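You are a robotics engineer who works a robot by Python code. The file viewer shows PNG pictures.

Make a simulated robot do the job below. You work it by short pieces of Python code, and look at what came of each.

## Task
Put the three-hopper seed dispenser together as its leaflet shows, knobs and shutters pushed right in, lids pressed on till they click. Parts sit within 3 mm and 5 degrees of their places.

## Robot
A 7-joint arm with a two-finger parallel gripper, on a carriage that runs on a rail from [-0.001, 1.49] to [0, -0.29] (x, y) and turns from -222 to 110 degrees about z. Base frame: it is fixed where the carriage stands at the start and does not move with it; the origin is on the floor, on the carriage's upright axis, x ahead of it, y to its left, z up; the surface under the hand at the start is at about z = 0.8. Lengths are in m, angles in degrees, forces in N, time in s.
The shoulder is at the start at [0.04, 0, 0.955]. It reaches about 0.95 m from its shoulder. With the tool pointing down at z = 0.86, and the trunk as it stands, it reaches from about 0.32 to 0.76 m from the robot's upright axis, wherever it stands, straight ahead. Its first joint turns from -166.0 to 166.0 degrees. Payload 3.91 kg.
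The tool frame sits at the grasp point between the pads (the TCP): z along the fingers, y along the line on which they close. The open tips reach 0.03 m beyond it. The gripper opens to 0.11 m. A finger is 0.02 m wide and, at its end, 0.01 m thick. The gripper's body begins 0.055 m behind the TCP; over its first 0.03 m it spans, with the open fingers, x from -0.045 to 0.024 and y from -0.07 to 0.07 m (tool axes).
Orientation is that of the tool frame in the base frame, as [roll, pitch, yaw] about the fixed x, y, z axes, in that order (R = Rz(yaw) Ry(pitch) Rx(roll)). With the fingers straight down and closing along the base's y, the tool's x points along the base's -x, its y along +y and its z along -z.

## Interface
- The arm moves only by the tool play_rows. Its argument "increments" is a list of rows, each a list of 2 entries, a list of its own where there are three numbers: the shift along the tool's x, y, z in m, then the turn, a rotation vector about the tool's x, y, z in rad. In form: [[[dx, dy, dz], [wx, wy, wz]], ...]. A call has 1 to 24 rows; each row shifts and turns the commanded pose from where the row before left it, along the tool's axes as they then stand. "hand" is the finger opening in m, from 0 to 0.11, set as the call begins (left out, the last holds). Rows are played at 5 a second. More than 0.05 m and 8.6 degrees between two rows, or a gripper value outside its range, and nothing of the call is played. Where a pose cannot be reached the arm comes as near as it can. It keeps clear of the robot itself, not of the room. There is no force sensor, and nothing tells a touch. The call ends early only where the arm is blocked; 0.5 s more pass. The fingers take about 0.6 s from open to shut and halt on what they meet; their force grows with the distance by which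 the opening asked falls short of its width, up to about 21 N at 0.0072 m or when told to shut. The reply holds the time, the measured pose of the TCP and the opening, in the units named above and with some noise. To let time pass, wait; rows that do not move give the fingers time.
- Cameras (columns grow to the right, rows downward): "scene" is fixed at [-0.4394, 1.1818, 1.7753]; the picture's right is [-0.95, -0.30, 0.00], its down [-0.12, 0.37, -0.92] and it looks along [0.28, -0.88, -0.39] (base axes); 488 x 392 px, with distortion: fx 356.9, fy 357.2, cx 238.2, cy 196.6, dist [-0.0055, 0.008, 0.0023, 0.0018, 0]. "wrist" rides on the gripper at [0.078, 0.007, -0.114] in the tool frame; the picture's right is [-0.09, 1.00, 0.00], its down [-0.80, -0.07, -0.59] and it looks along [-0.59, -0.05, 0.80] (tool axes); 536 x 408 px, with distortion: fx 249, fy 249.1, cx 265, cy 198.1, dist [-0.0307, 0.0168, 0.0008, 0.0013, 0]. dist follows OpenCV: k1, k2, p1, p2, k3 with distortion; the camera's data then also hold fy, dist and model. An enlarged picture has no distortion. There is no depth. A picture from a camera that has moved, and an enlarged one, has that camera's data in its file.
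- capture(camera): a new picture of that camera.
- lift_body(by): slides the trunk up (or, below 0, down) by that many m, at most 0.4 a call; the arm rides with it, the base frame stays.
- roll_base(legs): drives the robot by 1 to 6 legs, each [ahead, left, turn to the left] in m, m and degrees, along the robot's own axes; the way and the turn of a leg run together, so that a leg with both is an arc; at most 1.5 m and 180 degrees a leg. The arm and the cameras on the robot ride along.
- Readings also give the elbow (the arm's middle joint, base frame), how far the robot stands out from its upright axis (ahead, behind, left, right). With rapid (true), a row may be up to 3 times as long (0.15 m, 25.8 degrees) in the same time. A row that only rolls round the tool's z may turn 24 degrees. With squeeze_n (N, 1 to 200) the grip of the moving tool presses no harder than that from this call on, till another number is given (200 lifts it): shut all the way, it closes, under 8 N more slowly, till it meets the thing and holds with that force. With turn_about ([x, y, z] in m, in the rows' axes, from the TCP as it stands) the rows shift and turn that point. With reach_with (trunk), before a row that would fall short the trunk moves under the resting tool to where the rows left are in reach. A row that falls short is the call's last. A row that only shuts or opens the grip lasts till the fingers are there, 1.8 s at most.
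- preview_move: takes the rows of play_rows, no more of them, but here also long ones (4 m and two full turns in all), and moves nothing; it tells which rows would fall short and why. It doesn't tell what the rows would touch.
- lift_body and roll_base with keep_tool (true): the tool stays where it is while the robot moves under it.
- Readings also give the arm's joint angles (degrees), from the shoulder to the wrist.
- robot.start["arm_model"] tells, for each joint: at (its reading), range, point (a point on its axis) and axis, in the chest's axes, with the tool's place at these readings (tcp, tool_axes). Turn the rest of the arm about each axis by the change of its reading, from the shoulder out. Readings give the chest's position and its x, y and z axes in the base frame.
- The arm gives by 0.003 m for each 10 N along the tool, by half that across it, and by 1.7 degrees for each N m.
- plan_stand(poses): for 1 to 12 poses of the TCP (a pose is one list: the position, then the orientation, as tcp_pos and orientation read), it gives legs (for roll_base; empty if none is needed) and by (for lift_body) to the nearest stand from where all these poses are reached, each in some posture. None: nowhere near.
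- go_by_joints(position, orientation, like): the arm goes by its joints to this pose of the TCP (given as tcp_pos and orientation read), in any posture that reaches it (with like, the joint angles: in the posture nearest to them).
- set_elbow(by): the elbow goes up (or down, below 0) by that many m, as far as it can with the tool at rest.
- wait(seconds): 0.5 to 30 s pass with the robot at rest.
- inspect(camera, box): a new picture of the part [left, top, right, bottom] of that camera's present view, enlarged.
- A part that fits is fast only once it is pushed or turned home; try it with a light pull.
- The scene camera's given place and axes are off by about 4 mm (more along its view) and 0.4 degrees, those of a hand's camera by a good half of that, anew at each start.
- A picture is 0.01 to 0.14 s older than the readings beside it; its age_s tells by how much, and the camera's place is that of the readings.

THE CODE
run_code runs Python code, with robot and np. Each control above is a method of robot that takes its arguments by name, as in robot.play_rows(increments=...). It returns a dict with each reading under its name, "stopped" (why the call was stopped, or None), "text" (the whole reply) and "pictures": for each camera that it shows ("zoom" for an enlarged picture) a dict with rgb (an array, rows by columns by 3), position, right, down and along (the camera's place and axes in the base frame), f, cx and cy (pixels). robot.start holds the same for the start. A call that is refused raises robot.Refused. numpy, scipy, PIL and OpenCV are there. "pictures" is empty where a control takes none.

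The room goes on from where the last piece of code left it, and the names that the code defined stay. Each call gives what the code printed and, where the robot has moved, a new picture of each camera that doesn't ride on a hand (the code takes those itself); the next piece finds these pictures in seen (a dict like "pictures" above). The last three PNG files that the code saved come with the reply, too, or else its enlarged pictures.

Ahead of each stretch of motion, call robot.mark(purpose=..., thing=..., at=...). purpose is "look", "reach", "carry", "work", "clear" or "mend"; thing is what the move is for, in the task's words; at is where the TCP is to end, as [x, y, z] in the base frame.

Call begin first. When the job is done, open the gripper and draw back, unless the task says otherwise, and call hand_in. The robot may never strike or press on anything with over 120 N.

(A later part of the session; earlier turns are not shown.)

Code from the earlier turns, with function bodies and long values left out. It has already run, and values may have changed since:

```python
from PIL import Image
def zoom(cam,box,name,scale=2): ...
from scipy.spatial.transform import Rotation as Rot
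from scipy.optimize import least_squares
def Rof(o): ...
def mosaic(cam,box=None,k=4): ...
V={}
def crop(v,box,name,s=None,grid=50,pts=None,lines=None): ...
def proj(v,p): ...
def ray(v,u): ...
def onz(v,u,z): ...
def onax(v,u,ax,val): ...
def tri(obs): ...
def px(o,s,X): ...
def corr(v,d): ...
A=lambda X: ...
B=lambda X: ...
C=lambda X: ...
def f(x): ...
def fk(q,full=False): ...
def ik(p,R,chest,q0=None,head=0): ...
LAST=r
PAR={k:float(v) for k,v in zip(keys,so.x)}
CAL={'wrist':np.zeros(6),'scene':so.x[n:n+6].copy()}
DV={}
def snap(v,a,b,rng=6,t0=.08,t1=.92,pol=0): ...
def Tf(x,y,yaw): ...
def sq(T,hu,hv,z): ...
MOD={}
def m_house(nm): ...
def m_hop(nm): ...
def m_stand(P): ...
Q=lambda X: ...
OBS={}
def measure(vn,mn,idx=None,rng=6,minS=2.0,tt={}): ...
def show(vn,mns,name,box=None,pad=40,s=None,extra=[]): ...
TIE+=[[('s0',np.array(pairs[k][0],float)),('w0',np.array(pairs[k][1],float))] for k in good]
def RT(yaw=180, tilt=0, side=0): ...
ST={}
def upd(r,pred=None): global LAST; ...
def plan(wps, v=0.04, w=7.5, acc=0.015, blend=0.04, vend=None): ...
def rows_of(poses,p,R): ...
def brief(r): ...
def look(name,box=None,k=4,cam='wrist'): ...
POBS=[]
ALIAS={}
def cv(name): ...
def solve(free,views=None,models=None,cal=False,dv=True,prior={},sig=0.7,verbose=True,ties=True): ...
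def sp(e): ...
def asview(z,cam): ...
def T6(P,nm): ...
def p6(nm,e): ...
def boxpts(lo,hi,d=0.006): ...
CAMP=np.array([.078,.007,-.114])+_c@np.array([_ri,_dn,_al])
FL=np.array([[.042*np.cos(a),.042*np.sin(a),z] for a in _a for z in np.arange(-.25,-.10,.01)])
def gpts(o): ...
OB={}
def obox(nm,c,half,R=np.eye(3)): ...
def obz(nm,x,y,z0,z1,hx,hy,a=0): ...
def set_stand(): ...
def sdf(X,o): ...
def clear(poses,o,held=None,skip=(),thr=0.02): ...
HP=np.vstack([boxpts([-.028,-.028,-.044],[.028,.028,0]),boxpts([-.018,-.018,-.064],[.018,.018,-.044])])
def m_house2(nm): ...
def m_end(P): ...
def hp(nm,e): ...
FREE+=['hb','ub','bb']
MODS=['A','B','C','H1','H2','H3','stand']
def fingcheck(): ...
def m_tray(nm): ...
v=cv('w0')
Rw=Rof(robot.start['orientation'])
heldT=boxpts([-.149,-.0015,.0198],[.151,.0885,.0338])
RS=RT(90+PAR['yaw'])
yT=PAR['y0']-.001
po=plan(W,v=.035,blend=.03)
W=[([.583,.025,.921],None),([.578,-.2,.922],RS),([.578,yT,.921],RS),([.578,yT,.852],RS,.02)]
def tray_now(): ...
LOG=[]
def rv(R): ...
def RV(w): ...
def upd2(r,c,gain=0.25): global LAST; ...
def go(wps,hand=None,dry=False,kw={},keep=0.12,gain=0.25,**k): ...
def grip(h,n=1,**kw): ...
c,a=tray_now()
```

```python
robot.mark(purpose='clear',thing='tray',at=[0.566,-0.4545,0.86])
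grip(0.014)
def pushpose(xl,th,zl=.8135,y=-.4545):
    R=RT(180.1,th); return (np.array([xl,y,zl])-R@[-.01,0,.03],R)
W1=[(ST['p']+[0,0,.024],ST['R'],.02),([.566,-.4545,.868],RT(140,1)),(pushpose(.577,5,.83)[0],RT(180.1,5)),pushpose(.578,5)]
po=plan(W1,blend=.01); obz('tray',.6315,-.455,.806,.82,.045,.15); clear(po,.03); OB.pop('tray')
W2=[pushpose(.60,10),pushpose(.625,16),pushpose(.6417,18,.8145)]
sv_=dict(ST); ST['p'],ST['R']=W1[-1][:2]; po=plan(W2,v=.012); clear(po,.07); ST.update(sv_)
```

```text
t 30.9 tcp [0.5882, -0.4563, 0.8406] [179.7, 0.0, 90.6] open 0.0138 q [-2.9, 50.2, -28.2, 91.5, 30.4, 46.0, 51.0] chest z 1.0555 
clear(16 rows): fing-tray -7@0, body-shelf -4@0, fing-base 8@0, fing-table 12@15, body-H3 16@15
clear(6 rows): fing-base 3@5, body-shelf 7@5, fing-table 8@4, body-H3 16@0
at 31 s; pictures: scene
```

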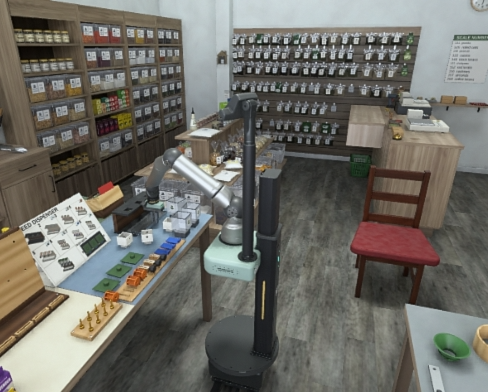

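```python
def gpts(o):
    F=np.vstack([boxpts([-.01,o/2,.005],[.01,o/2+.01,.03],.004),boxpts([-.011,o/2,-.068],[.011,o/2+.016,.005])]); 
    return dict(fing=np.vstack([F,F*[1,-1,1]]),body=np.vstack([boxpts([-.024,-.058,-.108],[.024,.058,-.055]),boxpts([-.045,-.03,-.11],[-.024,.03,-.06])]),cam=np.vstack([CAMP,boxpts([.04,-.01,-.135],[.08,.02,-.12])]),wrist=FL)
robot.mark(purpose='work',thing='tray: push it home under the shelf',at=W2[-1][0].round(4).tolist())
go([(ST['p']+[0,0,.024],ST['R'],.02),([.57,-.4545,.867],RT(125,1)),(pushpose(.576,5,.834)[0],RT(180.1,5))],blend=.01,w=8.3)
go([pushpose(.577,5)]+W2,hand=.07,v=.012,acc=.006,blend=.004)
look('w11',[0,0,536,250],3)
crop(V['w11'],[0,0,1608,750],'a.png',.75)
V['s11']=mosaic('scene',[105,195,175,250],6)
PAR.update(T2x=.6867,T2y=-.4545,T2z=.82,T2a=.1)
show('s11',['T2'],'b.png',box=[0,0,420,330],s=2.8)
```

```text
t 34.4 tcp [0.5642, -0.4567, 0.8638] [179.7, 4.8, -179.4] open 0.0138 q [13.8, 40.1, -5.3, 100.4, 9.0, 35.4, -25.5] chest z 1.0555 
   to target mm [ 0.8 -2.2  0.8] deg [0.31 0.2  0.53] | to cmd [ 0.8 -2.2  0.8] [0.31 0.2  0.53]
t 36.4 tcp [0.6211, -0.4544, 0.8403] [179.6, 18.1, 179.9] open 0.0699 q [18.3, 44.8, 1.5, 97.7, 13.2, 20.9, -29.2] chest z 1.0555 
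   to target mm [-1.8  0.1  0.4] deg [ 0.41 -0.1  -0.07] | to cmd [-1.6 -0.6  0.6] [ 0.51 -0.04  0.09]
b.png origin 0 0 scale 2.8
at 36 s; pictures: scene, a.png, b.png
```

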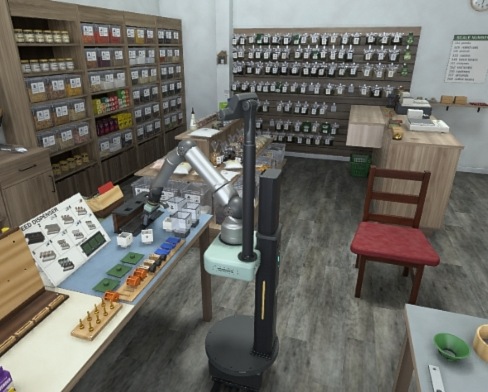

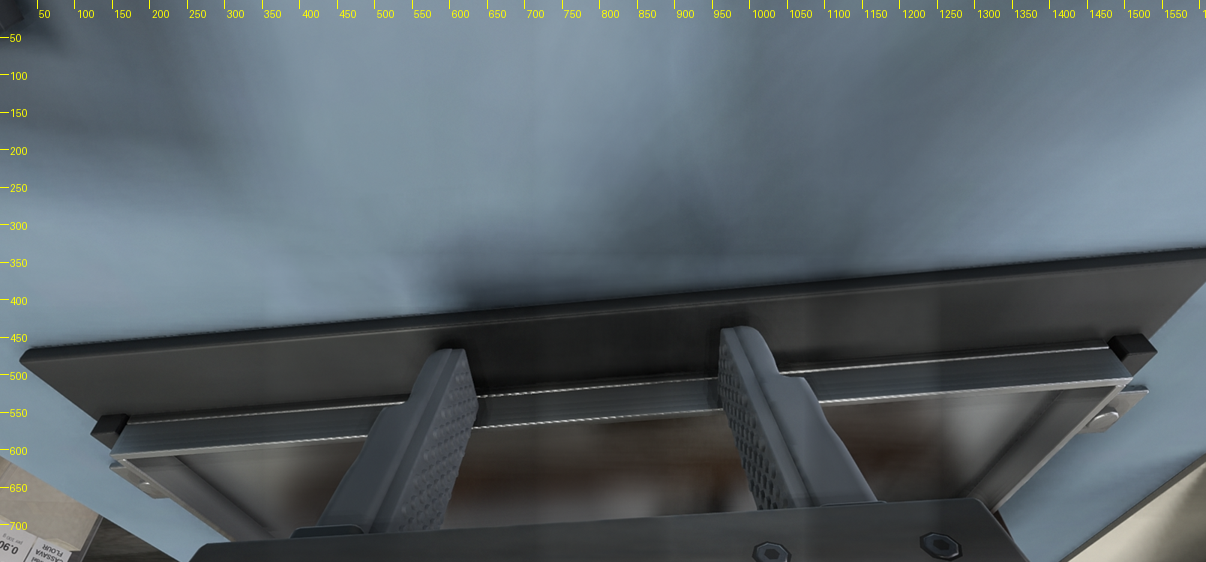

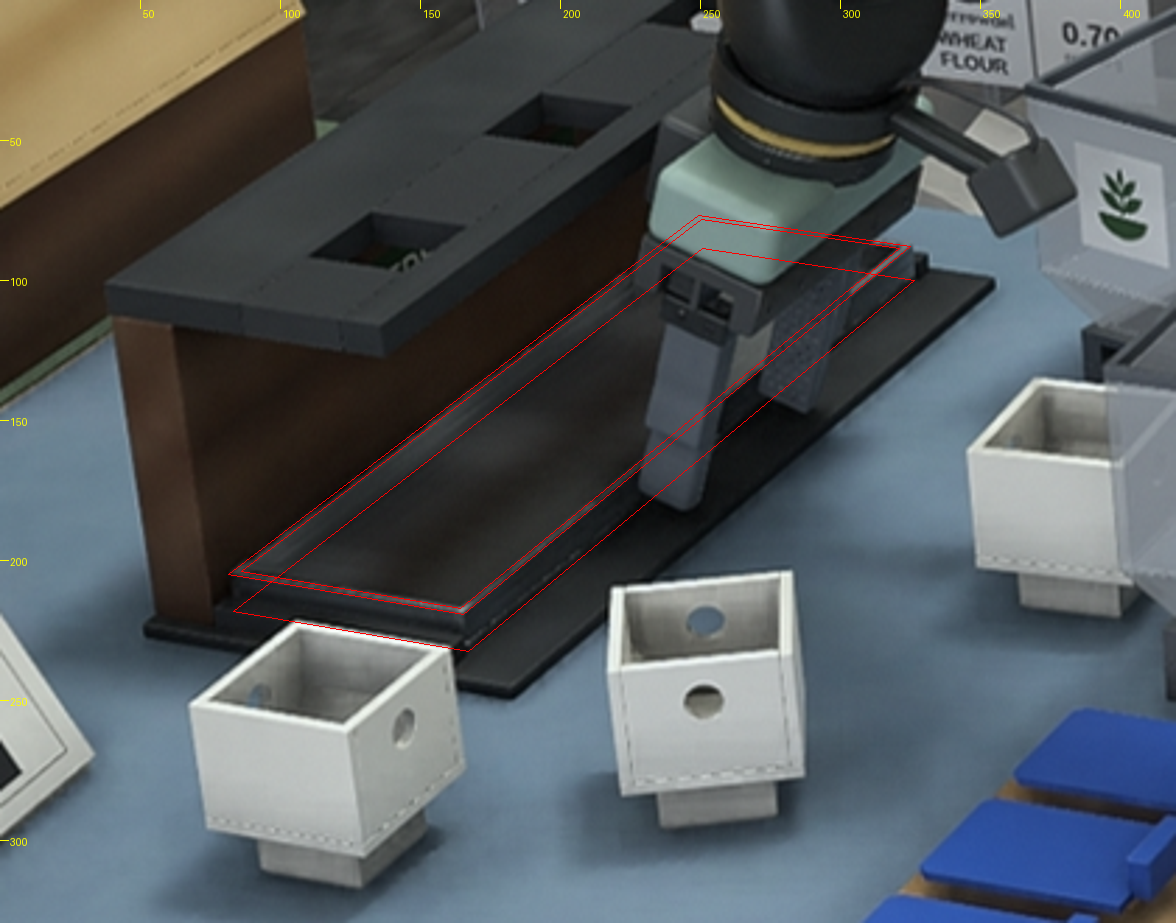

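```python
im=[Image.fromarray(V['w11']['rgb']).crop(b).resize((600,600),Image.BICUBIC) for b in [(100,520,220,640),(1440,420,1560,540)]]
Image.fromarray((255*(np.hstack(im)/255)**0.6).astype(np.uint8)).save('a.png')
```

```text
at 36 s; pictures: a.png
```

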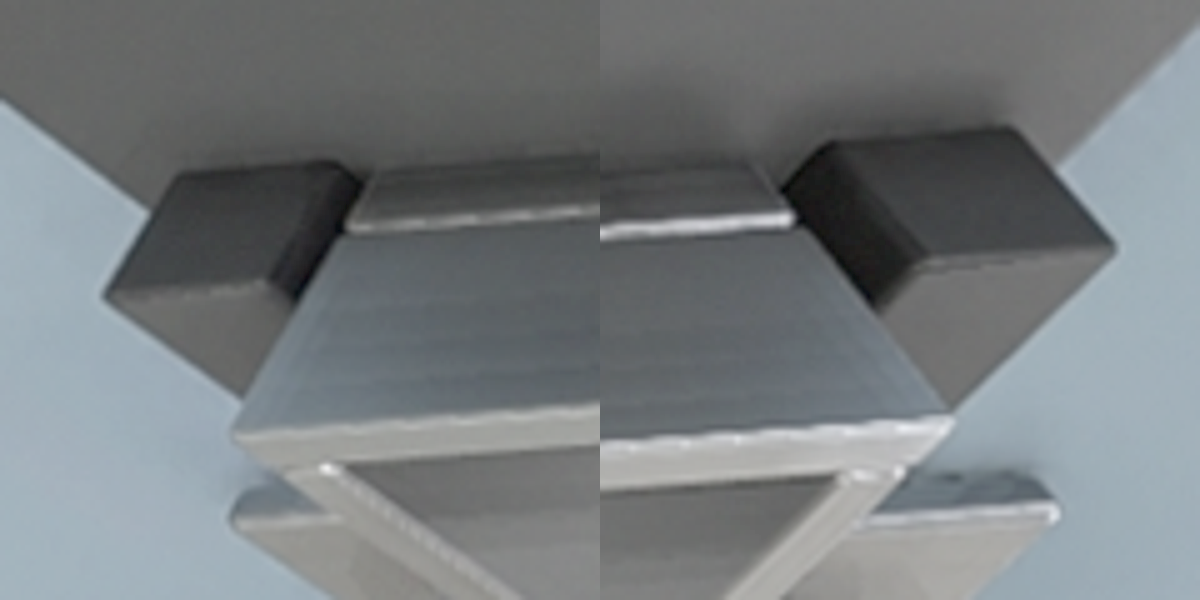

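```python
obz('tray',.6867,-.4545,.806,.82,.045,.15)
robot.mark(purpose='reach',thing='first housing',at=[PAR['B2x'],PAR['B2y'],.869])
W=[(ST['p']+[-.03,0,.008],RT(180,13)),([.555,-.445,.915],RT(181,4)),([PAR['B2x'],PAR['B2y'],.925],RT(180+PAR['B2a']))]
po=plan(W); clear(po,.07)
go(W,hand=.07)
def fit_house(vn,nm,rngs=(10,4,2.5),idx=None,free='xya'):
    for g in rngs:
        measure(vn,nm,idx,rng=g); rp=solve([nm+c for c in free],views=[vn],models=[nm],dv=False,ties=False,verbose=(g==rngs[-1]))
look('w12',[170,30,370,220],3)
fit_house('w12','B2')
show('w12',['B2'],'a.png',box=[0,0,600,570],s=1.3)
```

```text
clear(8 rows): fing-base 3@0, fing-tray 4@0, fing-table 9@0, body-shelf 10@0
t 38.5 tcp [0.4713, -0.419, 0.9248] [-179.8, 0.4, -177.5] open 0.0699 q [8.3, 24.5, -9.1, 116.7, 5.9, 38.8, -24.0] chest z 1.0552 
   to target mm [ 0.1 -1.5 -0.2] deg [-0.18 -0.41 -0.  ] | to cmd [ 0.1 -1.5 -0.2] [-0.17 -0.41  0.  ]
B2x=0.4716(0.0001) B2y=-0.4161(0.0001) B2a=4.56(0.12)
w12/B2 n8 0.2 
a.png origin 0 0 scale 1.3
at 38 s; pictures: scene, a.png
```

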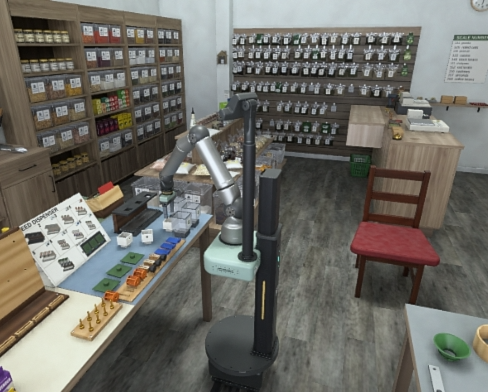

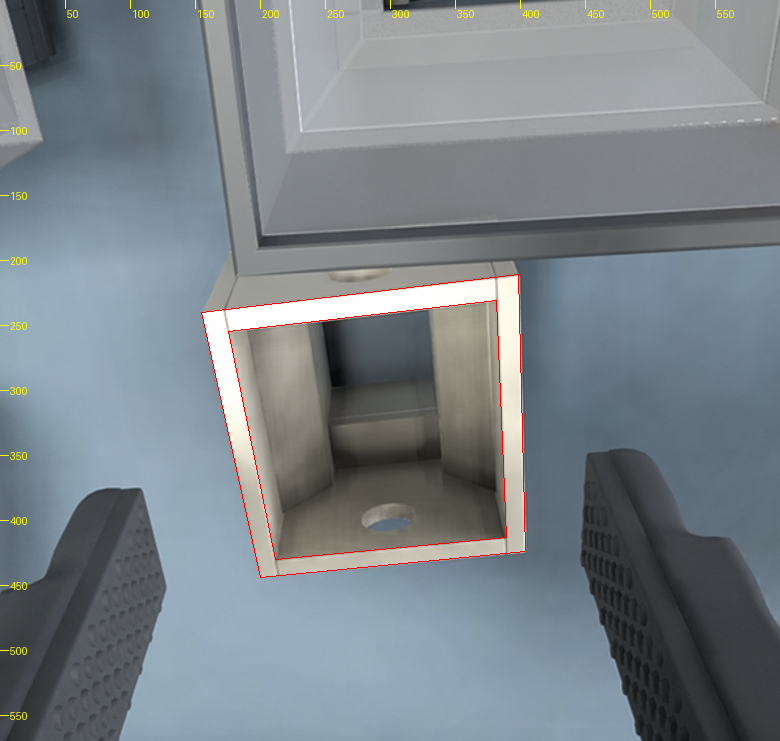

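```python
go([([PAR['B2x'],PAR['B2y']+.001,.90],RT(180+PAR['B2a'])),([PAR['B2x'],PAR['B2y']+.001,.869],None)],v=.025,blend=.01)
grip(0.051,squeeze_n=6)
look('w13',[170,30,370,250],3)
PAR.update(B3x=PAR['B2x'],B3y=PAR['B2y'],B3a=PAR['B2a'],B3z=.8636); MOD['B3']=m_house('B3')
fit_house('w13','B3',free='xyaz')
print(ST['mR'].T@(np.array([PAR['B3x'],PAR['B3y'],PAR['B3z']])-ST['mp']))
show('w13',['B3'],'a.png',box=[0,0,600,660],s=1.3)
```

```text
t 39.6 tcp [0.4744, -0.4135, 0.8707] [179.8, -0.3, -175.5] open 0.0699 q [9.6, 31.3, -7.1, 117.2, 7.1, 32.3, -26.4] chest z 1.0552 
   to target mm [2.8 1.6 1.7] deg [ 0.18  0.31 -0.06] | to cmd [2.8 0.8 1.6] [ 0.08  0.08 -0.06]
t 41.2 tcp [0.4743, -0.4135, 0.871] [179.8, -0.2, -175.1] open 0.0556 q [9.6, 31.3, -7.1, 117.2, 7.0, 32.2, -26.6] chest z 1.0552 
B3x=0.4699(0.0001) B3y=-0.4151(0.0001) B3a=4.72(0.12) B3z=0.8642(0.0002)
w13/B3 n8 0.6 
[ 0.0045 -0.0013  0.0068]
a.png origin 0 0 scale 1.3
at 41 s; pictures: scene, a.png
```

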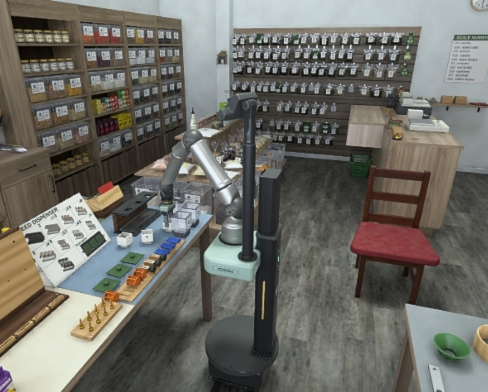

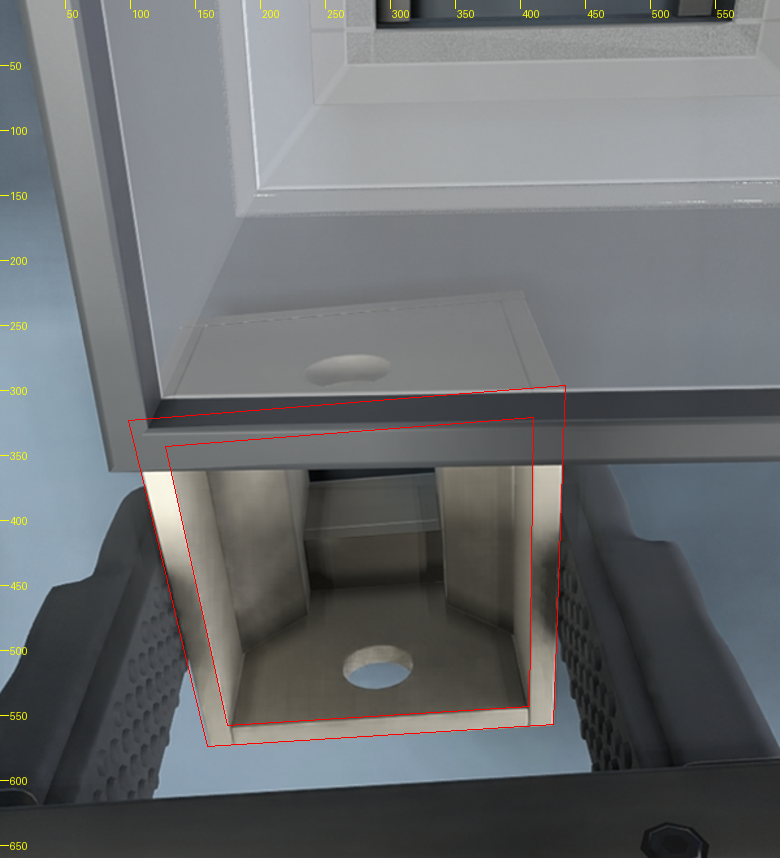

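```python
ws=[v for k,v in V.items() if v['cam']=='wrist' and 'tp' in v]
MP=np.mean([v['tR'].T@(v['P']-v['tp']) for v in ws],0); MR=Rot.from_matrix([v['tR'].T@v['R'] for v in ws]).mean().as_matrix(); print(MP,MR)
R0=RT(180)
def toolview(name):
    v=dict(V[name]); v['P']=R0@MP; v['R']=R0@MR; V[name+'t']=v; ALIAS[name+'t']='tool'; return name+'t'
def exact_tool(name):
    v=V[name]; R=v['R']@MR.T; return v['P']-R@MP,R
import inspect as _i
_solve=solve
def solve(free,**k):
    return _solve(free,**k)
# pose noise is not applied to views in the hand's frame
src='''
def solve(free,views=None,models=None,cal=False,dv=True,prior={},sig=0.7,verbose=True,ties=True):
    okv=lambda a: views is None or a in views
    ob={k:o for k,o in OBS.items() if okv(k[0]) and (models is None or k[1] in models) and o}
    po=[o for o in POBS if okv(o[0]) and (models is None or o[1] in models)]
    ti=[[(a,u) for a,u in t if okv(a)] for t in TIE] if ties else []; ti=[t for t in ti if len(t)>1]
    vs=sorted({k[0] for k in ob}|{a for t in ti for a,u in t}|{o[0] for o in po})
    al=lambda a:ALIAS.get(a,a)
    dvs=sorted({al(a) for a in vs if V[a]['cam']=='wrist'}-{'tool'}) if dv else []
    if isinstance(dv,list): dvs=dv
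    x0=np.r_[[PAR[k] for k in free],np.r_[CAL['wrist'],CAL['scene']] if cal else [],*[DV.get(a,np.zeros(6)) for a in dvs]]
    isang=lambda k:k.endswith('a') or k=='yaw' or k.endswith('_r')
    sc=np.r_[[.2 if isang(k) else .001 for k in free],[.001]*(len(x0)-len(free))]
    P0=dict(PAR)
    def un(x):
        P=dict(P0); P.update(zip(free,x)); j=len(free); C=dict(CAL); D=dict(DV)
        if cal: C={'wrist':x[j:j+6],'scene':x[j+6:j+12]}; j+=12
        for a in dvs: D[a]=x[j:j+6]; j+=6
        return P,C,D
    pre={k:([e[0] for e in o],np.array([e[1] for e in o]),np.array([e[2] for e in o]),np.array([e[3] for e in o])) for k,o in ob.items()}
    def res(x,rep=False):
        P,C,D=un(x); vv={a:corr(V[a],C[V[a]['cam']]+D.get(al(a),np.zeros(6))) for a in vs}
        M={m:np.array(MOD[m](P)) for m in {k[1] for k in ob}}; r=[]; rp={}
        for (a,m),(ii,pa,pb,w) in pre.items():
            U=proj(vv[a],M[m][ii]); d=U[:,1]-U[:,0]; nn=np.c_[-d[:,1],d[:,0]]/np.linalg.norm(d,axis=1)[:,None]
            e=np.c_[((pa-U[:,0])*nn).sum(1),((pb-U[:,0])*nn).sum(1)]
            if rep: rp[(a,m)]=dict(zip(ii,e.round(1).tolist()))
            r.append((e*w[:,None]/sig).ravel())
        for j,(a,m,fn,u) in enumerate(po):
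            e=proj(vv[a],fn(P))-u; r.append(e/1.0)
            if rep: rp.setdefault((a,m+'.pt'),{})[j]=e.round(1).tolist()
        for t in ti:
            p,_=tri([(vv[a],u) for a,u in t]); r+=[(proj(vv[a],p)-u)/1.0 for a,u in t]
        r=np.concatenate(r); r=np.sign(r)*np.sqrt(2*np.log1p(r*r/2))
        pr=[(P[k]-prior.get(k,(P0[k],0))[0])/(prior[k][1] if k in prior else (10 if isang(k) else .02)) for k in free]
        if cal: pr+=list(C['wrist']/[.002,.002,.003,.004,.004,.004])+list(C['scene']/[.004,.004,.008,.006,.006,.006])
        for a in dvs: pr+=list(D[a]/[.0005,.0005,.0005,.001,.001,.001])
        if rep: return rp
        return np.r_[r,pr]
    s=least_squares(res,x0,x_scale=sc,max_nfev=60)
    P,C,D=un(s.x); PAR.update({k:float(P[k]) for k in free}); CAL.update(C); DV.update(D)
    sd=np.sqrt(np.diag(np.linalg.pinv(s.jac.T@s.jac))); rp=res(s.x,True)
    if verbose:
        print(' '.join(f'{k}={PAR[k]:.4f}({sd[i]:.4f})' if not isang(k) else f'{k}={PAR[k]:.2f}({sd[i]:.2f})' for i,k in enumerate(free)))
        if cal: print('CAL',CAL,sd[len(free):len(free)+6])
        if verbose>0.5: print('; '.join(f"{k[0]}/{k[1]} n{len(e)} {np.median(np.abs(list(e.values()))):.1f} {[i for i,x in e.items() if max(map(abs,x))>2] or ''}" for k,e in rp.items()))
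    return rp
'''
exec(src)
tv=toolview('w13'); PAR.update(I1x=-.0045,I1y=-.0013,I1z=-.0068,I1a=0); MOD['I1']=m_house('I1')
fit_house(tv,'I1',rngs=(4,2.5),idx=[1,2,3,5,6,7],free='xyaz')
PAR['I1y']=0
MODS+=['I1']; FREE+=['I1x','I1z','I1a']
solve(FREE,models=MODS,cal=True,verbose=.3); fingcheck(); print(DV)
```

```text
[ 0.0778  0.0064 -0.1139] [[-0.0877 -0.8014 -0.5917]
 [ 0.9961 -0.0705 -0.0522]
 [ 0.0001 -0.594   0.8045]]
I1x=-0.0060(0.0002) I1y=-0.0007(0.0001) I1a=0.10(0.13) I1z=-0.0064(0.0002)
w13t/I1 n5 0.2 
Ax=0.5194(0.0005) Ay=-0.2561(0.0003) Aa=119.97(0.14) Bx=0.4806(0.0006) By=-0.4249(0.0004) Ba=-16.75(0.13) Cx=0.5748(0.0006) Cy=-0.4448(0.0004) Ca=90.43(0.12) H1x=0.3808(0.0006) H1y=-0.3903(0.0004) H1a=1.05(0.12) H2x=0.3803(0.0007) H2y=-0.5167(0.0005) H2a=3.67(0.13) H3x=0.5059(0.0007) H3y=-0.5736(0.0006) H3a=-103.29(0.18) hz=0.8646(0.0008) hu=0.0280(0.0001) hv=0.0280(0.0001) ht=0.0040(0.0001) ht2=0.0039(0.0001) Hz=0.9204(0.0009) Hh=0.0423(0.0001) Ht=0.0027(0.0001) x0=0.6862(0.0006) y0=-0.4538(0.0005) yaw=0.11(0.08) zs=0.9301(0.0008) zb=0.8069(0.0009) zt=0.8009(0.0009) rf=-0.0450(0.0003) h=0.0187(0.0001) p=0.1044(0.0003) uf=-0.0340(0.0002) L=0.1601(0.0004) bf=-0.0698(0.0003) bL=0.1645(0.0004) ri=0.1520(0.0004) ro=0.1600(0.0004) rz=0.8141(0.0009) wf=0.0461(0.0003) ts=0.0117(0.0002) hb=0.0440(0.0002) ub=0.0693(0.0004) bb=0.0714(0.0005) I1x=-0.0055(0.0006) I1z=-0.0054(0.0008) I1a=0.09(0.14)
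CAL {'wrist': array([ 0.0016,  0.    ,  0.0002, -0.0005, -0.0021, -0.0043]), 'scene': array([-0.0014, -0.0007, -0.0075, -0.0011,  0.0014, -0.0032])} [0.0002 0.0008 0.0007 0.0011 0.001  0.0011]
[ 0.0105 -0.0425  0.0263]
[-0.0083 -0.0425  0.0264]
[0.011  0.0425 0.0263]
[-0.0086  0.0425  0.0262]
cam in tool [ 0.0775  0.0075 -0.1138]
{'w0': array([-0.0003,  0.0003,  0.0003, -0.0002,  0.0001, -0.0014]), 'w1': array([ 0.0002, -0.    , -0.0005, -0.0001, -0.0001,  0.    ]), 'w2': array([ 0.0002, -0.0002,  0.0002,  0.0001, -0.    ,  0.0006]), 'w3': array([-0.0001,  0.0004, -0.0002, -0.0002,  0.    ,  0.0001]), 'w5': array([-0.0001, -0.0001,  0.    ,  0.0001, -0.0002,  0.0005])}
at 41 s; pictures: none, as the robot has not moved
```

```python
set_stand(); OB.pop('B',None)
def hole(k): return Tf(PAR['x0'],PAR['y0'],PAR['yaw'])(0,k*PAR['p'],PAR['zs'])
def inhand(nm): return R0.T@np.array([PAR[nm+'x'],PAR[nm+'y'],PAR[nm+'z']]), PAR[nm+'a']
def tcp_for(nm,pos,yaw):
    t,a=inhand(nm); R=RT(180+yaw-a); return np.array(pos)-R@t,R
def heldpts(nm,X):
    t,a=inhand(nm); return (X@Rof([0,0,a]).T)@R0+t
pt,Rt=tcp_for('I1',hole(-1)+[0,0,.044],PAR['yaw']); print(pt)
robot.mark(purpose='carry',thing='first housing',at=pt.round(4).tolist())
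W=[(ST['p']+[0.003,0,.10],ST['R']),([.53,-.46,1.04],None),(pt+[0,0,.07],Rt),(pt+[0,0,.032],Rt,.02)]
po=plan(W); clear(po,.056,heldpts('I1',HP))
go(W,kw=dict(squeeze_n=14))
look('w14',[0,60,536,250],3)
show('w14',['stand'],'a.png',box=[0,0,1608,570],s=.75)
```

```text
[ 0.6919 -0.5582  0.9795]
clear(14 rows): held-table 4@0, held-shelf 12@13, held-H1 15@0
t 44.4 tcp [0.6928, -0.5584, 1.01] [179.8, 0.2, -179.7] open 0.0558 q [19.0, 57.8, -8.7, 40.2, 7.7, 82.3, -25.1] chest z 1.0552 
   to target mm [ 0.9 -0.2 -1.5] deg [ 0.2  -0.2   0.29] | to cmd [ 0.9 -0.2 -1.5] [ 0.2  -0.2   0.29]
a.png origin 0 0 scale 0.75
at 44 s; pictures: scene, a.png
```

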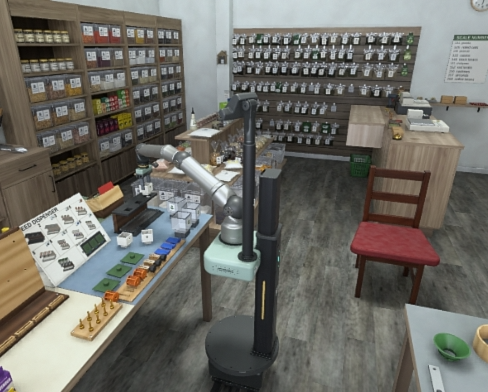

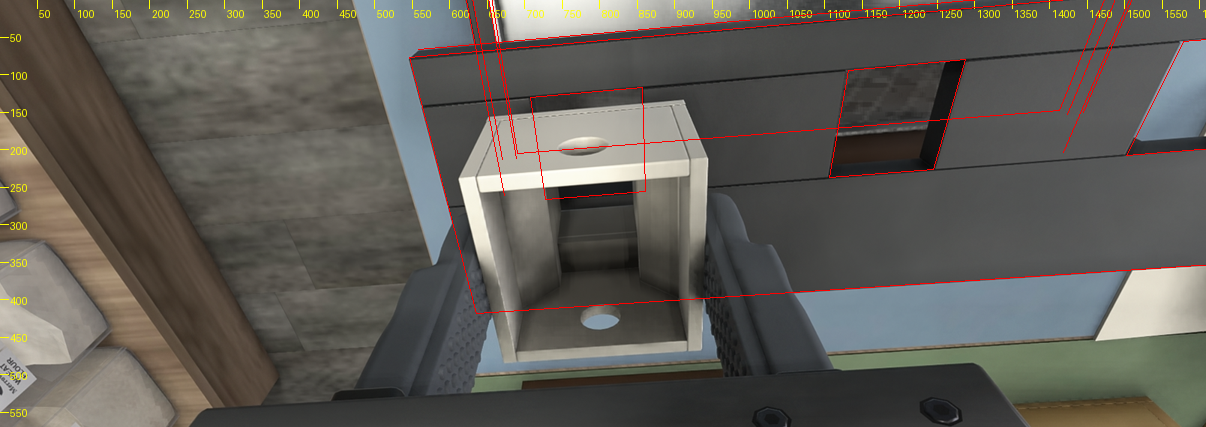

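```python
def true_tool(vn):
    v=corr(V[vn],CAL['wrist']+DV.get(ALIAS.get(vn,vn),np.zeros(6))); m=corr(dict(P=MP,R=MR),CAL['wrist'])
    R=v['R']@m['R'].T; return v['P']-R@m['P'],R
def part_pose(vn,nm):
    p,R=true_tool(vn); t,a=inhand(nm); Rp=R@R0.T@Rof([0,0,a]); return p+R@t,Rot.from_matrix(Rp).as_euler('xyz',degrees=True)
tv=toolview('w14'); fit_house(tv,'I1',rngs=(5,2.5),free='xyaz')
for g in (5,2.5):
    measure('w14','stand',[4,5,6,7,12,15,14,3,26,8],rng=g,tt={12:(.02,.7),26:(.02,.7),15:(.45,.95),14:(.32,.62)})
    rp=solve(FREE,models=MODS,cal=(g<3),verbose=(g<3))
print(rp[('w14','stand')],DV['w14'])
pp,aa=part_pose('w14','I1'); print(pp,aa,'off mm',(pp-hole(-1)-[0,0,.044])*1000)
```

```text
I1x=-0.0055(0.0001) I1y=0.0000(0.0001) I1a=0.06(0.11) I1z=-0.0054(0.0002)
w14t/I1 n6 0.2 
Ax=0.5194(0.0005) Ay=-0.2562(0.0003) Aa=119.96(0.13) Bx=0.4805(0.0005) By=-0.4250(0.0003) Ba=-16.77(0.12) Cx=0.5747(0.0005) Cy=-0.4449(0.0003) Ca=90.41(0.12) H1x=0.3807(0.0006) H1y=-0.3904(0.0003) H1a=1.03(0.11) H2x=0.3802(0.0006) H2y=-0.5167(0.0004) H2a=3.65(0.12) H3x=0.5057(0.0006) H3y=-0.5737(0.0004) H3a=-103.31(0.18) hz=0.8645(0.0008) hu=0.0280(0.0001) hv=0.0280(0.0001) ht=0.0040(0.0001) ht2=0.0039(0.0000) Hz=0.9203(0.0008) Hh=0.0423(0.0001) Ht=0.0027(0.0001) x0=0.6860(0.0006) y0=-0.4539(0.0004) yaw=0.08(0.07) zs=0.9302(0.0008) zb=0.8068(0.0008) zt=0.8008(0.0008) rf=-0.0448(0.0003) h=0.0189(0.0001) p=0.1041(0.0002) uf=-0.0337(0.0001) L=0.1601(0.0003) bf=-0.0696(0.0002) bL=0.1646(0.0003) ri=0.1521(0.0003) ro=0.1601(0.0003) rz=0.8140(0.0008) wf=0.0464(0.0003) ts=0.0119(0.0002) hb=0.0441(0.0002) ub=0.0697(0.0002) bb=0.0717(0.0004) I1x=-0.0055(0.0006) I1z=-0.0054(0.0008) I1a=0.05(0.10)
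CAL {'wrist': array([ 0.0016,  0.    ,  0.0001, -0.0005, -0.0021, -0.004 ]), 'scene': array([-0.0013, -0.0008, -0.0078, -0.0013,  0.0015, -0.0026])} [0.0001 0.0008 0.0006 0.001  0.0009 0.001 ]
w0/A n8 0.2 ; w1/A n8 0.1 ; s0/A n8 0.3 ; w0/B n8 0.2 ; w1/B n8 0.2 [1]; s0/B n8 0.4 ; w0/C n8 0.1 ; w1/C n8 0.2 ; s0/C n8 0.2 [7]; w1/H1 n8 0.4 ; w1/H2 n8 0.4 ; w1/H3 n6 0.5 ; w0/H1 n4 0.6 [5]; s0/H1 n4 0.4 ; s0/H3 n4 1.1 ; w0/stand n11 0.3 ; w1/stand n12 0.4 [3]; s0/stand n15 0.1 ; w2/C n8 0.2 ; w2/B n4 0.1 ; w13t/I1 n5 0.1 ; w14t/I1 n6 0.2 ; w14/stand n10 0.3 ; w2b/stand.pt n6 0.4 [0, 4]; w2c/stand.pt n6 0.3 [11]; w5/A.pt n7 0.3 ; w5/stand.pt n11 0.5 
{4: [-0.6, -0.5], 5: [0.0, -0.7], 6: [-0.4, -0.6], 7: [0.3, -0.7], 12: [1.5, 1.1], 15: [-0.0, 0.0], 14: [-0.1, -0.1], 3: [-0.2, -0.1], 26: [-0.0, -0.2], 8: [-0.4, -0.6]} [0.0002 0.     0.     0.0001 0.0001 0.0001]
[ 0.6875 -0.5575  1.0046] [ 0.237  -0.239   0.3705] off mm [ 1.3072  0.5846 30.357 ]
at 44 s; pictures: none, as the robot has not moved
```

```python
def corr_pose(vn,nm,pos,yaw):
    # reading-space TCP pose that puts the held part at pos, level, at yaw
    p,R=true_tool(vn); pt,Rt=tcp_for(nm,pos,yaw); return ST['p']+(pt-p),Rt@R.T@ST['R']
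pt,Rt=corr_pose('w14','I1',hole(-1)+[0,0,.044],PAR['yaw'])
go([(pt+[0,0,.023],Rt),(pt+[0,0,-.002],Rt)],v=.008,acc=.005,blend=.002,gain=0)
def check_held(vn,nm,target,sidx,tt={},box=[0,60,536,250]):
    look(vn,box,3); tv=toolview(vn); fit_house(tv,nm,rngs=(6,2.5),free='xyaz')
    for g in (6,2.5):
        measure(vn,'stand',sidx,rng=g,tt=tt); rp=solve([],views=[vn],models=['stand'],ties=False,verbose=(g<3))
    pp,aa=part_pose(vn,nm); print('part',pp,aa.round(2),'off mm',((pp-target)*1000).round(1))
check_held('w15','I1',hole(-1)+[0,0,.044],[4,5,6,7,12,15,14,26],{12:(.02,.6),26:(.02,.6),15:(.6,.95),14:(.4,.62)})
show('w15',['stand'],'a.png',box=[0,0,1608,570],s=.75)
```

```text
t 46.2 tcp [0.6907, -0.557, 0.9876] [-180.0, 0.3, 179.9] open 0.0558 q [18.7, 57.8, -8.7, 43.8, 7.7, 78.4, -25.0] chest z 1.0544 
   to target mm [-0.8  2.  10. ] deg [ 0.04 -0.34 -0.11] | to cmd [-0.2  1.8  8.9] [ 0.18 -0.48  0.09]
I1x=-0.0066(0.0002) I1y=0.0008(0.0001) I1a=0.67(0.14) I1z=-0.0028(0.0003)
w15t/I1 n7 0.5 

w15/stand n8 0.3 
part [ 0.6843 -0.5566  0.9852] [-0.2  -0.52  0.51] off mm [-1.9  1.4 11. ]
a.png origin 0 0 scale 0.75
at 46 s; pictures: scene, a.png
```

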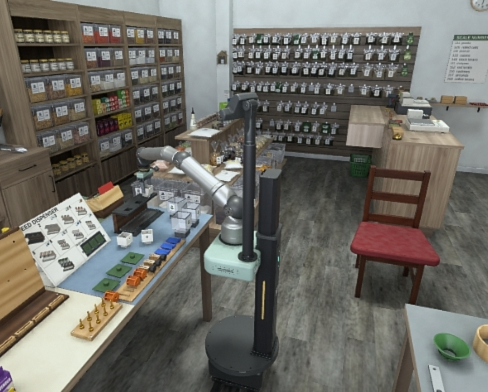

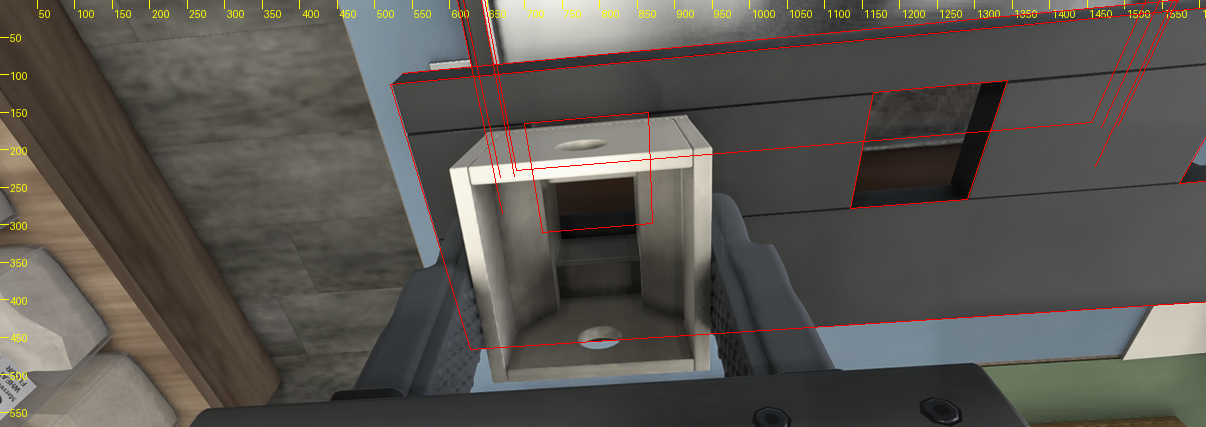

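```python
def m_house6(nm):
    def g(P):
        T=T6(P,nm); h=P['hu']; hb=P['hb']
        return sq(T,h,h,0)+sq(T,h-.004,h-.004,0)+[(T(-h,-h,-hb),T(-h,h,-hb)),(T(-h,-h,0),T(-h,-h,-hb)),(T(-h,h,0),T(-h,h,-hb))]
    return g
def set6(nm,x,y,z,a=0,b=0,c=0): PAR.update({nm+'x':x,nm+'y':y,nm+'z':z,nm+'x_r':a,nm+'y_r':b,nm+'z_r':c})
F6=lambda nm:[nm+s for s in('x','y','z','x_r','y_r','z_r')]
set6('J1',-.0066,0,-.0028,0,-8,0); MOD['J1']=m_house6('J1')
crop(V['w15'],[560,120,1000,540],'a.png',2.4)
z=zoom('scene',[118,170,168,210],'b.png',2.2)
```

```text
at 46 s; pictures: a.png, b.png
```

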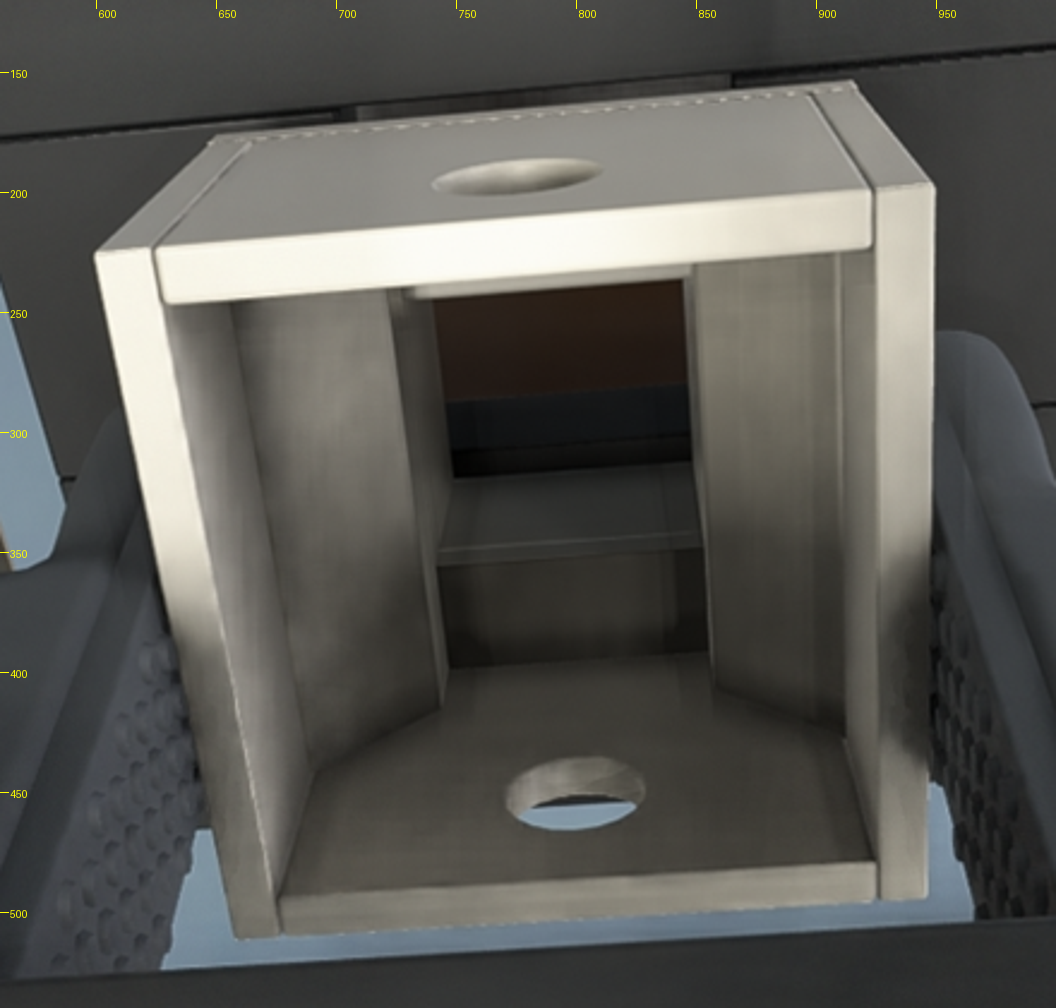

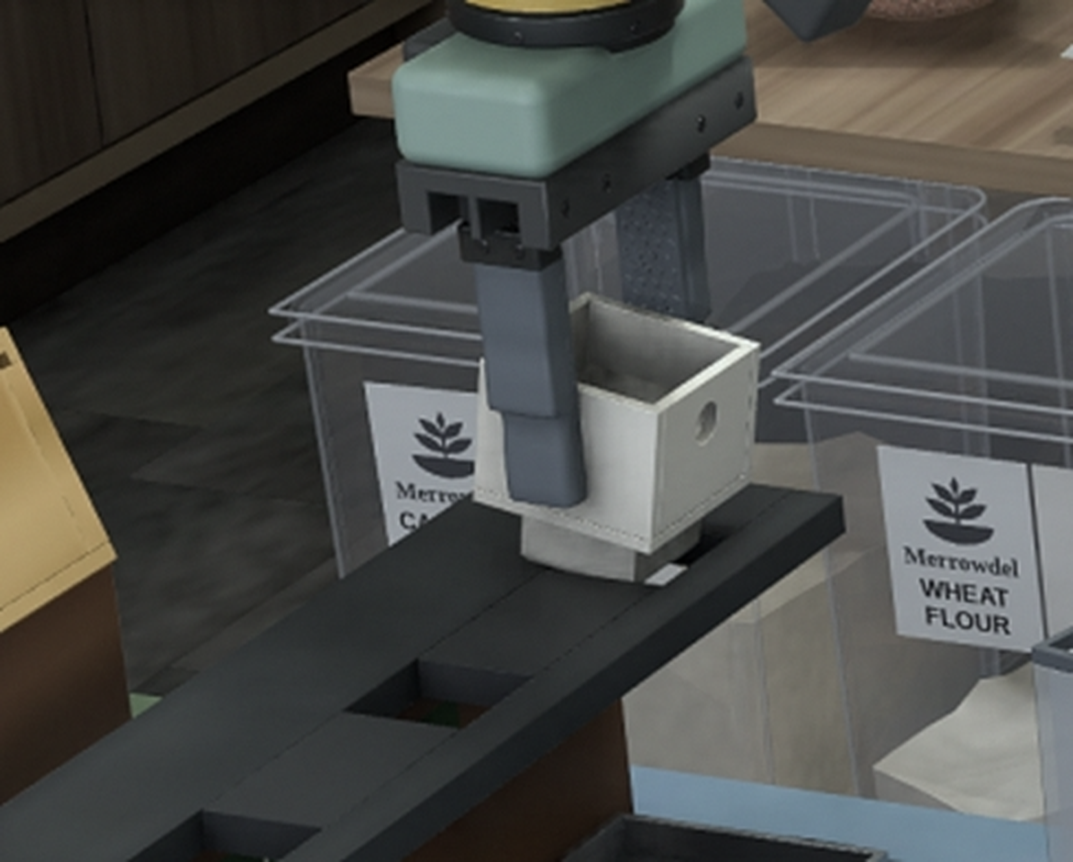

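```python
def fit6(vn,nm,rngs=(8,4,2.5),idx=None,free=None,tt={}):
    for g in rngs:
        measure(vn,nm,idx,rng=g,tt=tt); rp=solve(free or F6(nm),views=[vn],models=[nm],dv=False,ties=False,verbose=(g==rngs[-1]))
    return rp
set6('J0',-.0055,0,-.0054); MOD['J0']=m_house6('J0')
print(fit6('w14t','J0',rngs=(5,2.5)))
set6('J1',-.006,0,-.002,0,-8,0)
for X,e in [((94,254),'-hu,-hu,0'),((937,183),'-hu,hu,0'),((927,898),'hu,hu,0'),((234,939),'hu,-hu,0'),((214,134),'-hu,-hu,-hb'),((852,80),'-hu,hu,-hb')]:
    POBS.append(('w15t','J1',p6('J1',e),np.array(px((560,120),2.4,X))))
solve(F6('J1'),views=['w15t'],models=['J1'],dv=False,ties=False)
print(fit6('w15t','J1',rngs=(2.5,)))
def part6(vn,nm,loc=(0,0,0)):
    p,R=true_tool(vn); Rp=R@R0.T@Rof([PAR[nm+'x_r'],PAR[nm+'y_r'],PAR[nm+'z_r']]); return p+R@R0.T@T6(PAR,nm)(*loc),Rp
for vn,nm in(('w14','J0'),('w15','J1')):
    p,Rp=part6(vn,nm,(0,0,-.064)); print(vn,(p-hole(-1))*1000,Rot.from_matrix(Rp).as_euler('xyz',degrees=True))
show('w14t',['J0'],'a.png',s=2.2)
```

```text
J0x=-0.0058(0.0001) J0y=0.0000(0.0001) J0z=-0.0050(0.0002) J0x_r=-0.08(0.44) J0y_r=0.69(0.16) J0z_r=-0.10(0.14)
w14t/J0 n7 0.5 
{('w14t', 'J0'): {1: [1.3, 0.5], 2: [-0.5, -0.9], 3: [0.6, 0.7], 4: [0.1, -0.1], 5: [0.1, -0.3], 7: [-1.1, 0.2], 8: [-0.3, -0.4]}}
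J1x=-0.0059(0.0002) J1y=0.0000(0.0001) J1z=0.0035(0.0003) J1x_r=-0.23(0.26) J1y_r=-8.77(0.23) J1z_r=-0.07(0.14)
w15t/J1.pt n6 0.3 
J1x=-0.0059(0.0001) J1y=-0.0000(0.0000) J1z=0.0035(0.0001) J1x_r=-0.09(0.16) J1y_r=-8.95(0.11) J1z_r=-0.04(0.08)
w15t/J1 n11 0.3 ; w15t/J1.pt n6 0.2 
{('w15t', 'J1'): {0: [-0.0, -0.0], 1: [0.1, 0.2], 2: [0.2, 0.4], 3: [0.2, -0.1], 4: [-0.5, -0.5], 5: [-0.6, -0.4], 6: [-0.4, -0.3], 7: [-1.5, -0.5], 8: [-0.1, -0.1], 9: [0.4, 0.5], 10: [-0.5, -0.2]}, ('w15t', 'J1.pt'): {0: [-0.3, -1.0], 1: [-0.7, -0.0], 2: [0.1, 0.2], 3: [0.0, 0.7], 4: [1.2, -0.0], 5: [-0.6, 0.1]}}
w14 [ 0.5628  0.8015 10.6906] [0.1613 0.4546 0.2207]
w15 [ 9.2413  0.2837 -1.8423] [-0.2875 -9.475  -0.1678]
a.png origin 563 69 scale 2.2
at 46 s; pictures: a.png
```

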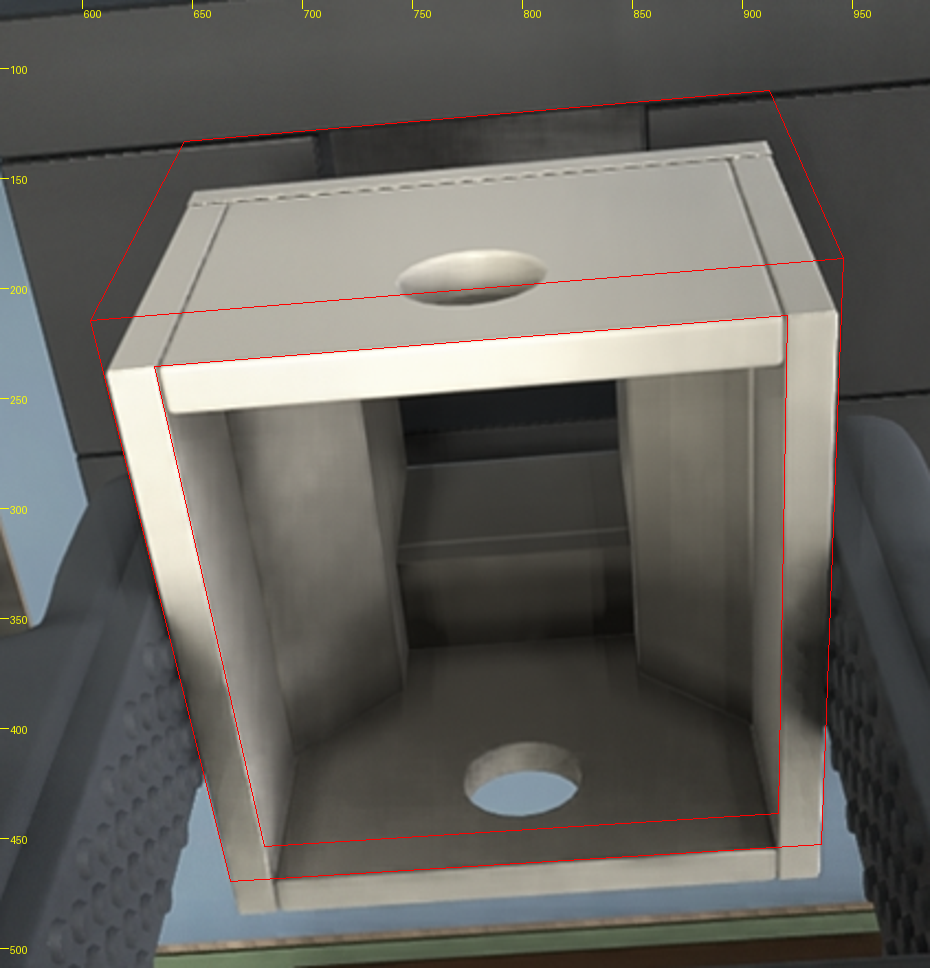

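```python
for k,v in V.items():
    if v['cam']=='wrist' and 'tp' in v and not k.endswith('t'):
        print(k,(v['tR'].T@(v['P']-v['tp'])*1000).round(1),np.degrees(rv(v['tR'].T@v['R']@MR.T)).round(2),v['Pstd'])
show('w13t',['I1'],'a.png',box=[0,200,600,660],s=1.5)
show('w13',['B3'],'b.png',box=[0,200,600,660],s=1.5)
print([PAR['B3'+c] for c in 'xyza'])
```

```text
w2 [  77.9    5.8 -114.2] [-0.02  0.03 -0.07] [0. 0. 0.]
w2b [  77.9    5.8 -114.2] [-0.02  0.03 -0.07] [0. 0. 0.]
w2c [  77.9    5.8 -114.2] [-0.02  0.03 -0.07] [0. 0. 0.]
w3 [  78.6    5.7 -112. ] [-0.13 -0.01  0.07] [0. 0. 0.]
w4 [  78.5    7.  -116.5] [-0.2  -0.04  0.07] [0. 0. 0.]
w5 [  77.4    6.9 -113.5] [ 0.07  0.   -0.02] [0. 0. 0.]
w6 [  77.3    7.4 -112.3] [0.21 0.02 0.21] [0. 0. 0.]
w7 [  77.9    5.4 -113.7] [ 0.05 -0.05  0.01] [0. 0. 0.]
w8 [  77.7    5.2 -113.6] [-0.09 -0.03  0.06] [0. 0. 0.]
w10 [  77.5    6.7 -113.9] [ 0.01 -0.03 -0.06] [0. 0. 0.]
w11 [  75.7    6.7 -114.2] [ 0.05  0.09 -0.03] [0. 0. 0.]
w12 [  77.6    8.3 -114.8] [ 0.04 -0.06 -0.2 ] [0. 0. 0.]
w13 [  79.4    6.1 -112.8] [0.06 0.01 0.12] [0. 0. 0.]
w14 [  77.8    7.  -113.7] [-0.03 -0.05 -0.02] [0. 0. 0.]
w15 [  78.7    8.  -113.1] [ 0.13 -0.18  0.04] [0. 0. 0.]
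a.png origin 0 200 scale 1.5
b.png origin 0 200 scale 1.5
[0.4698742029024012, -0.4151381275314922, 0.864188919590939, 4.723246412373872]
at 46 s; pictures: a.png, b.png
```

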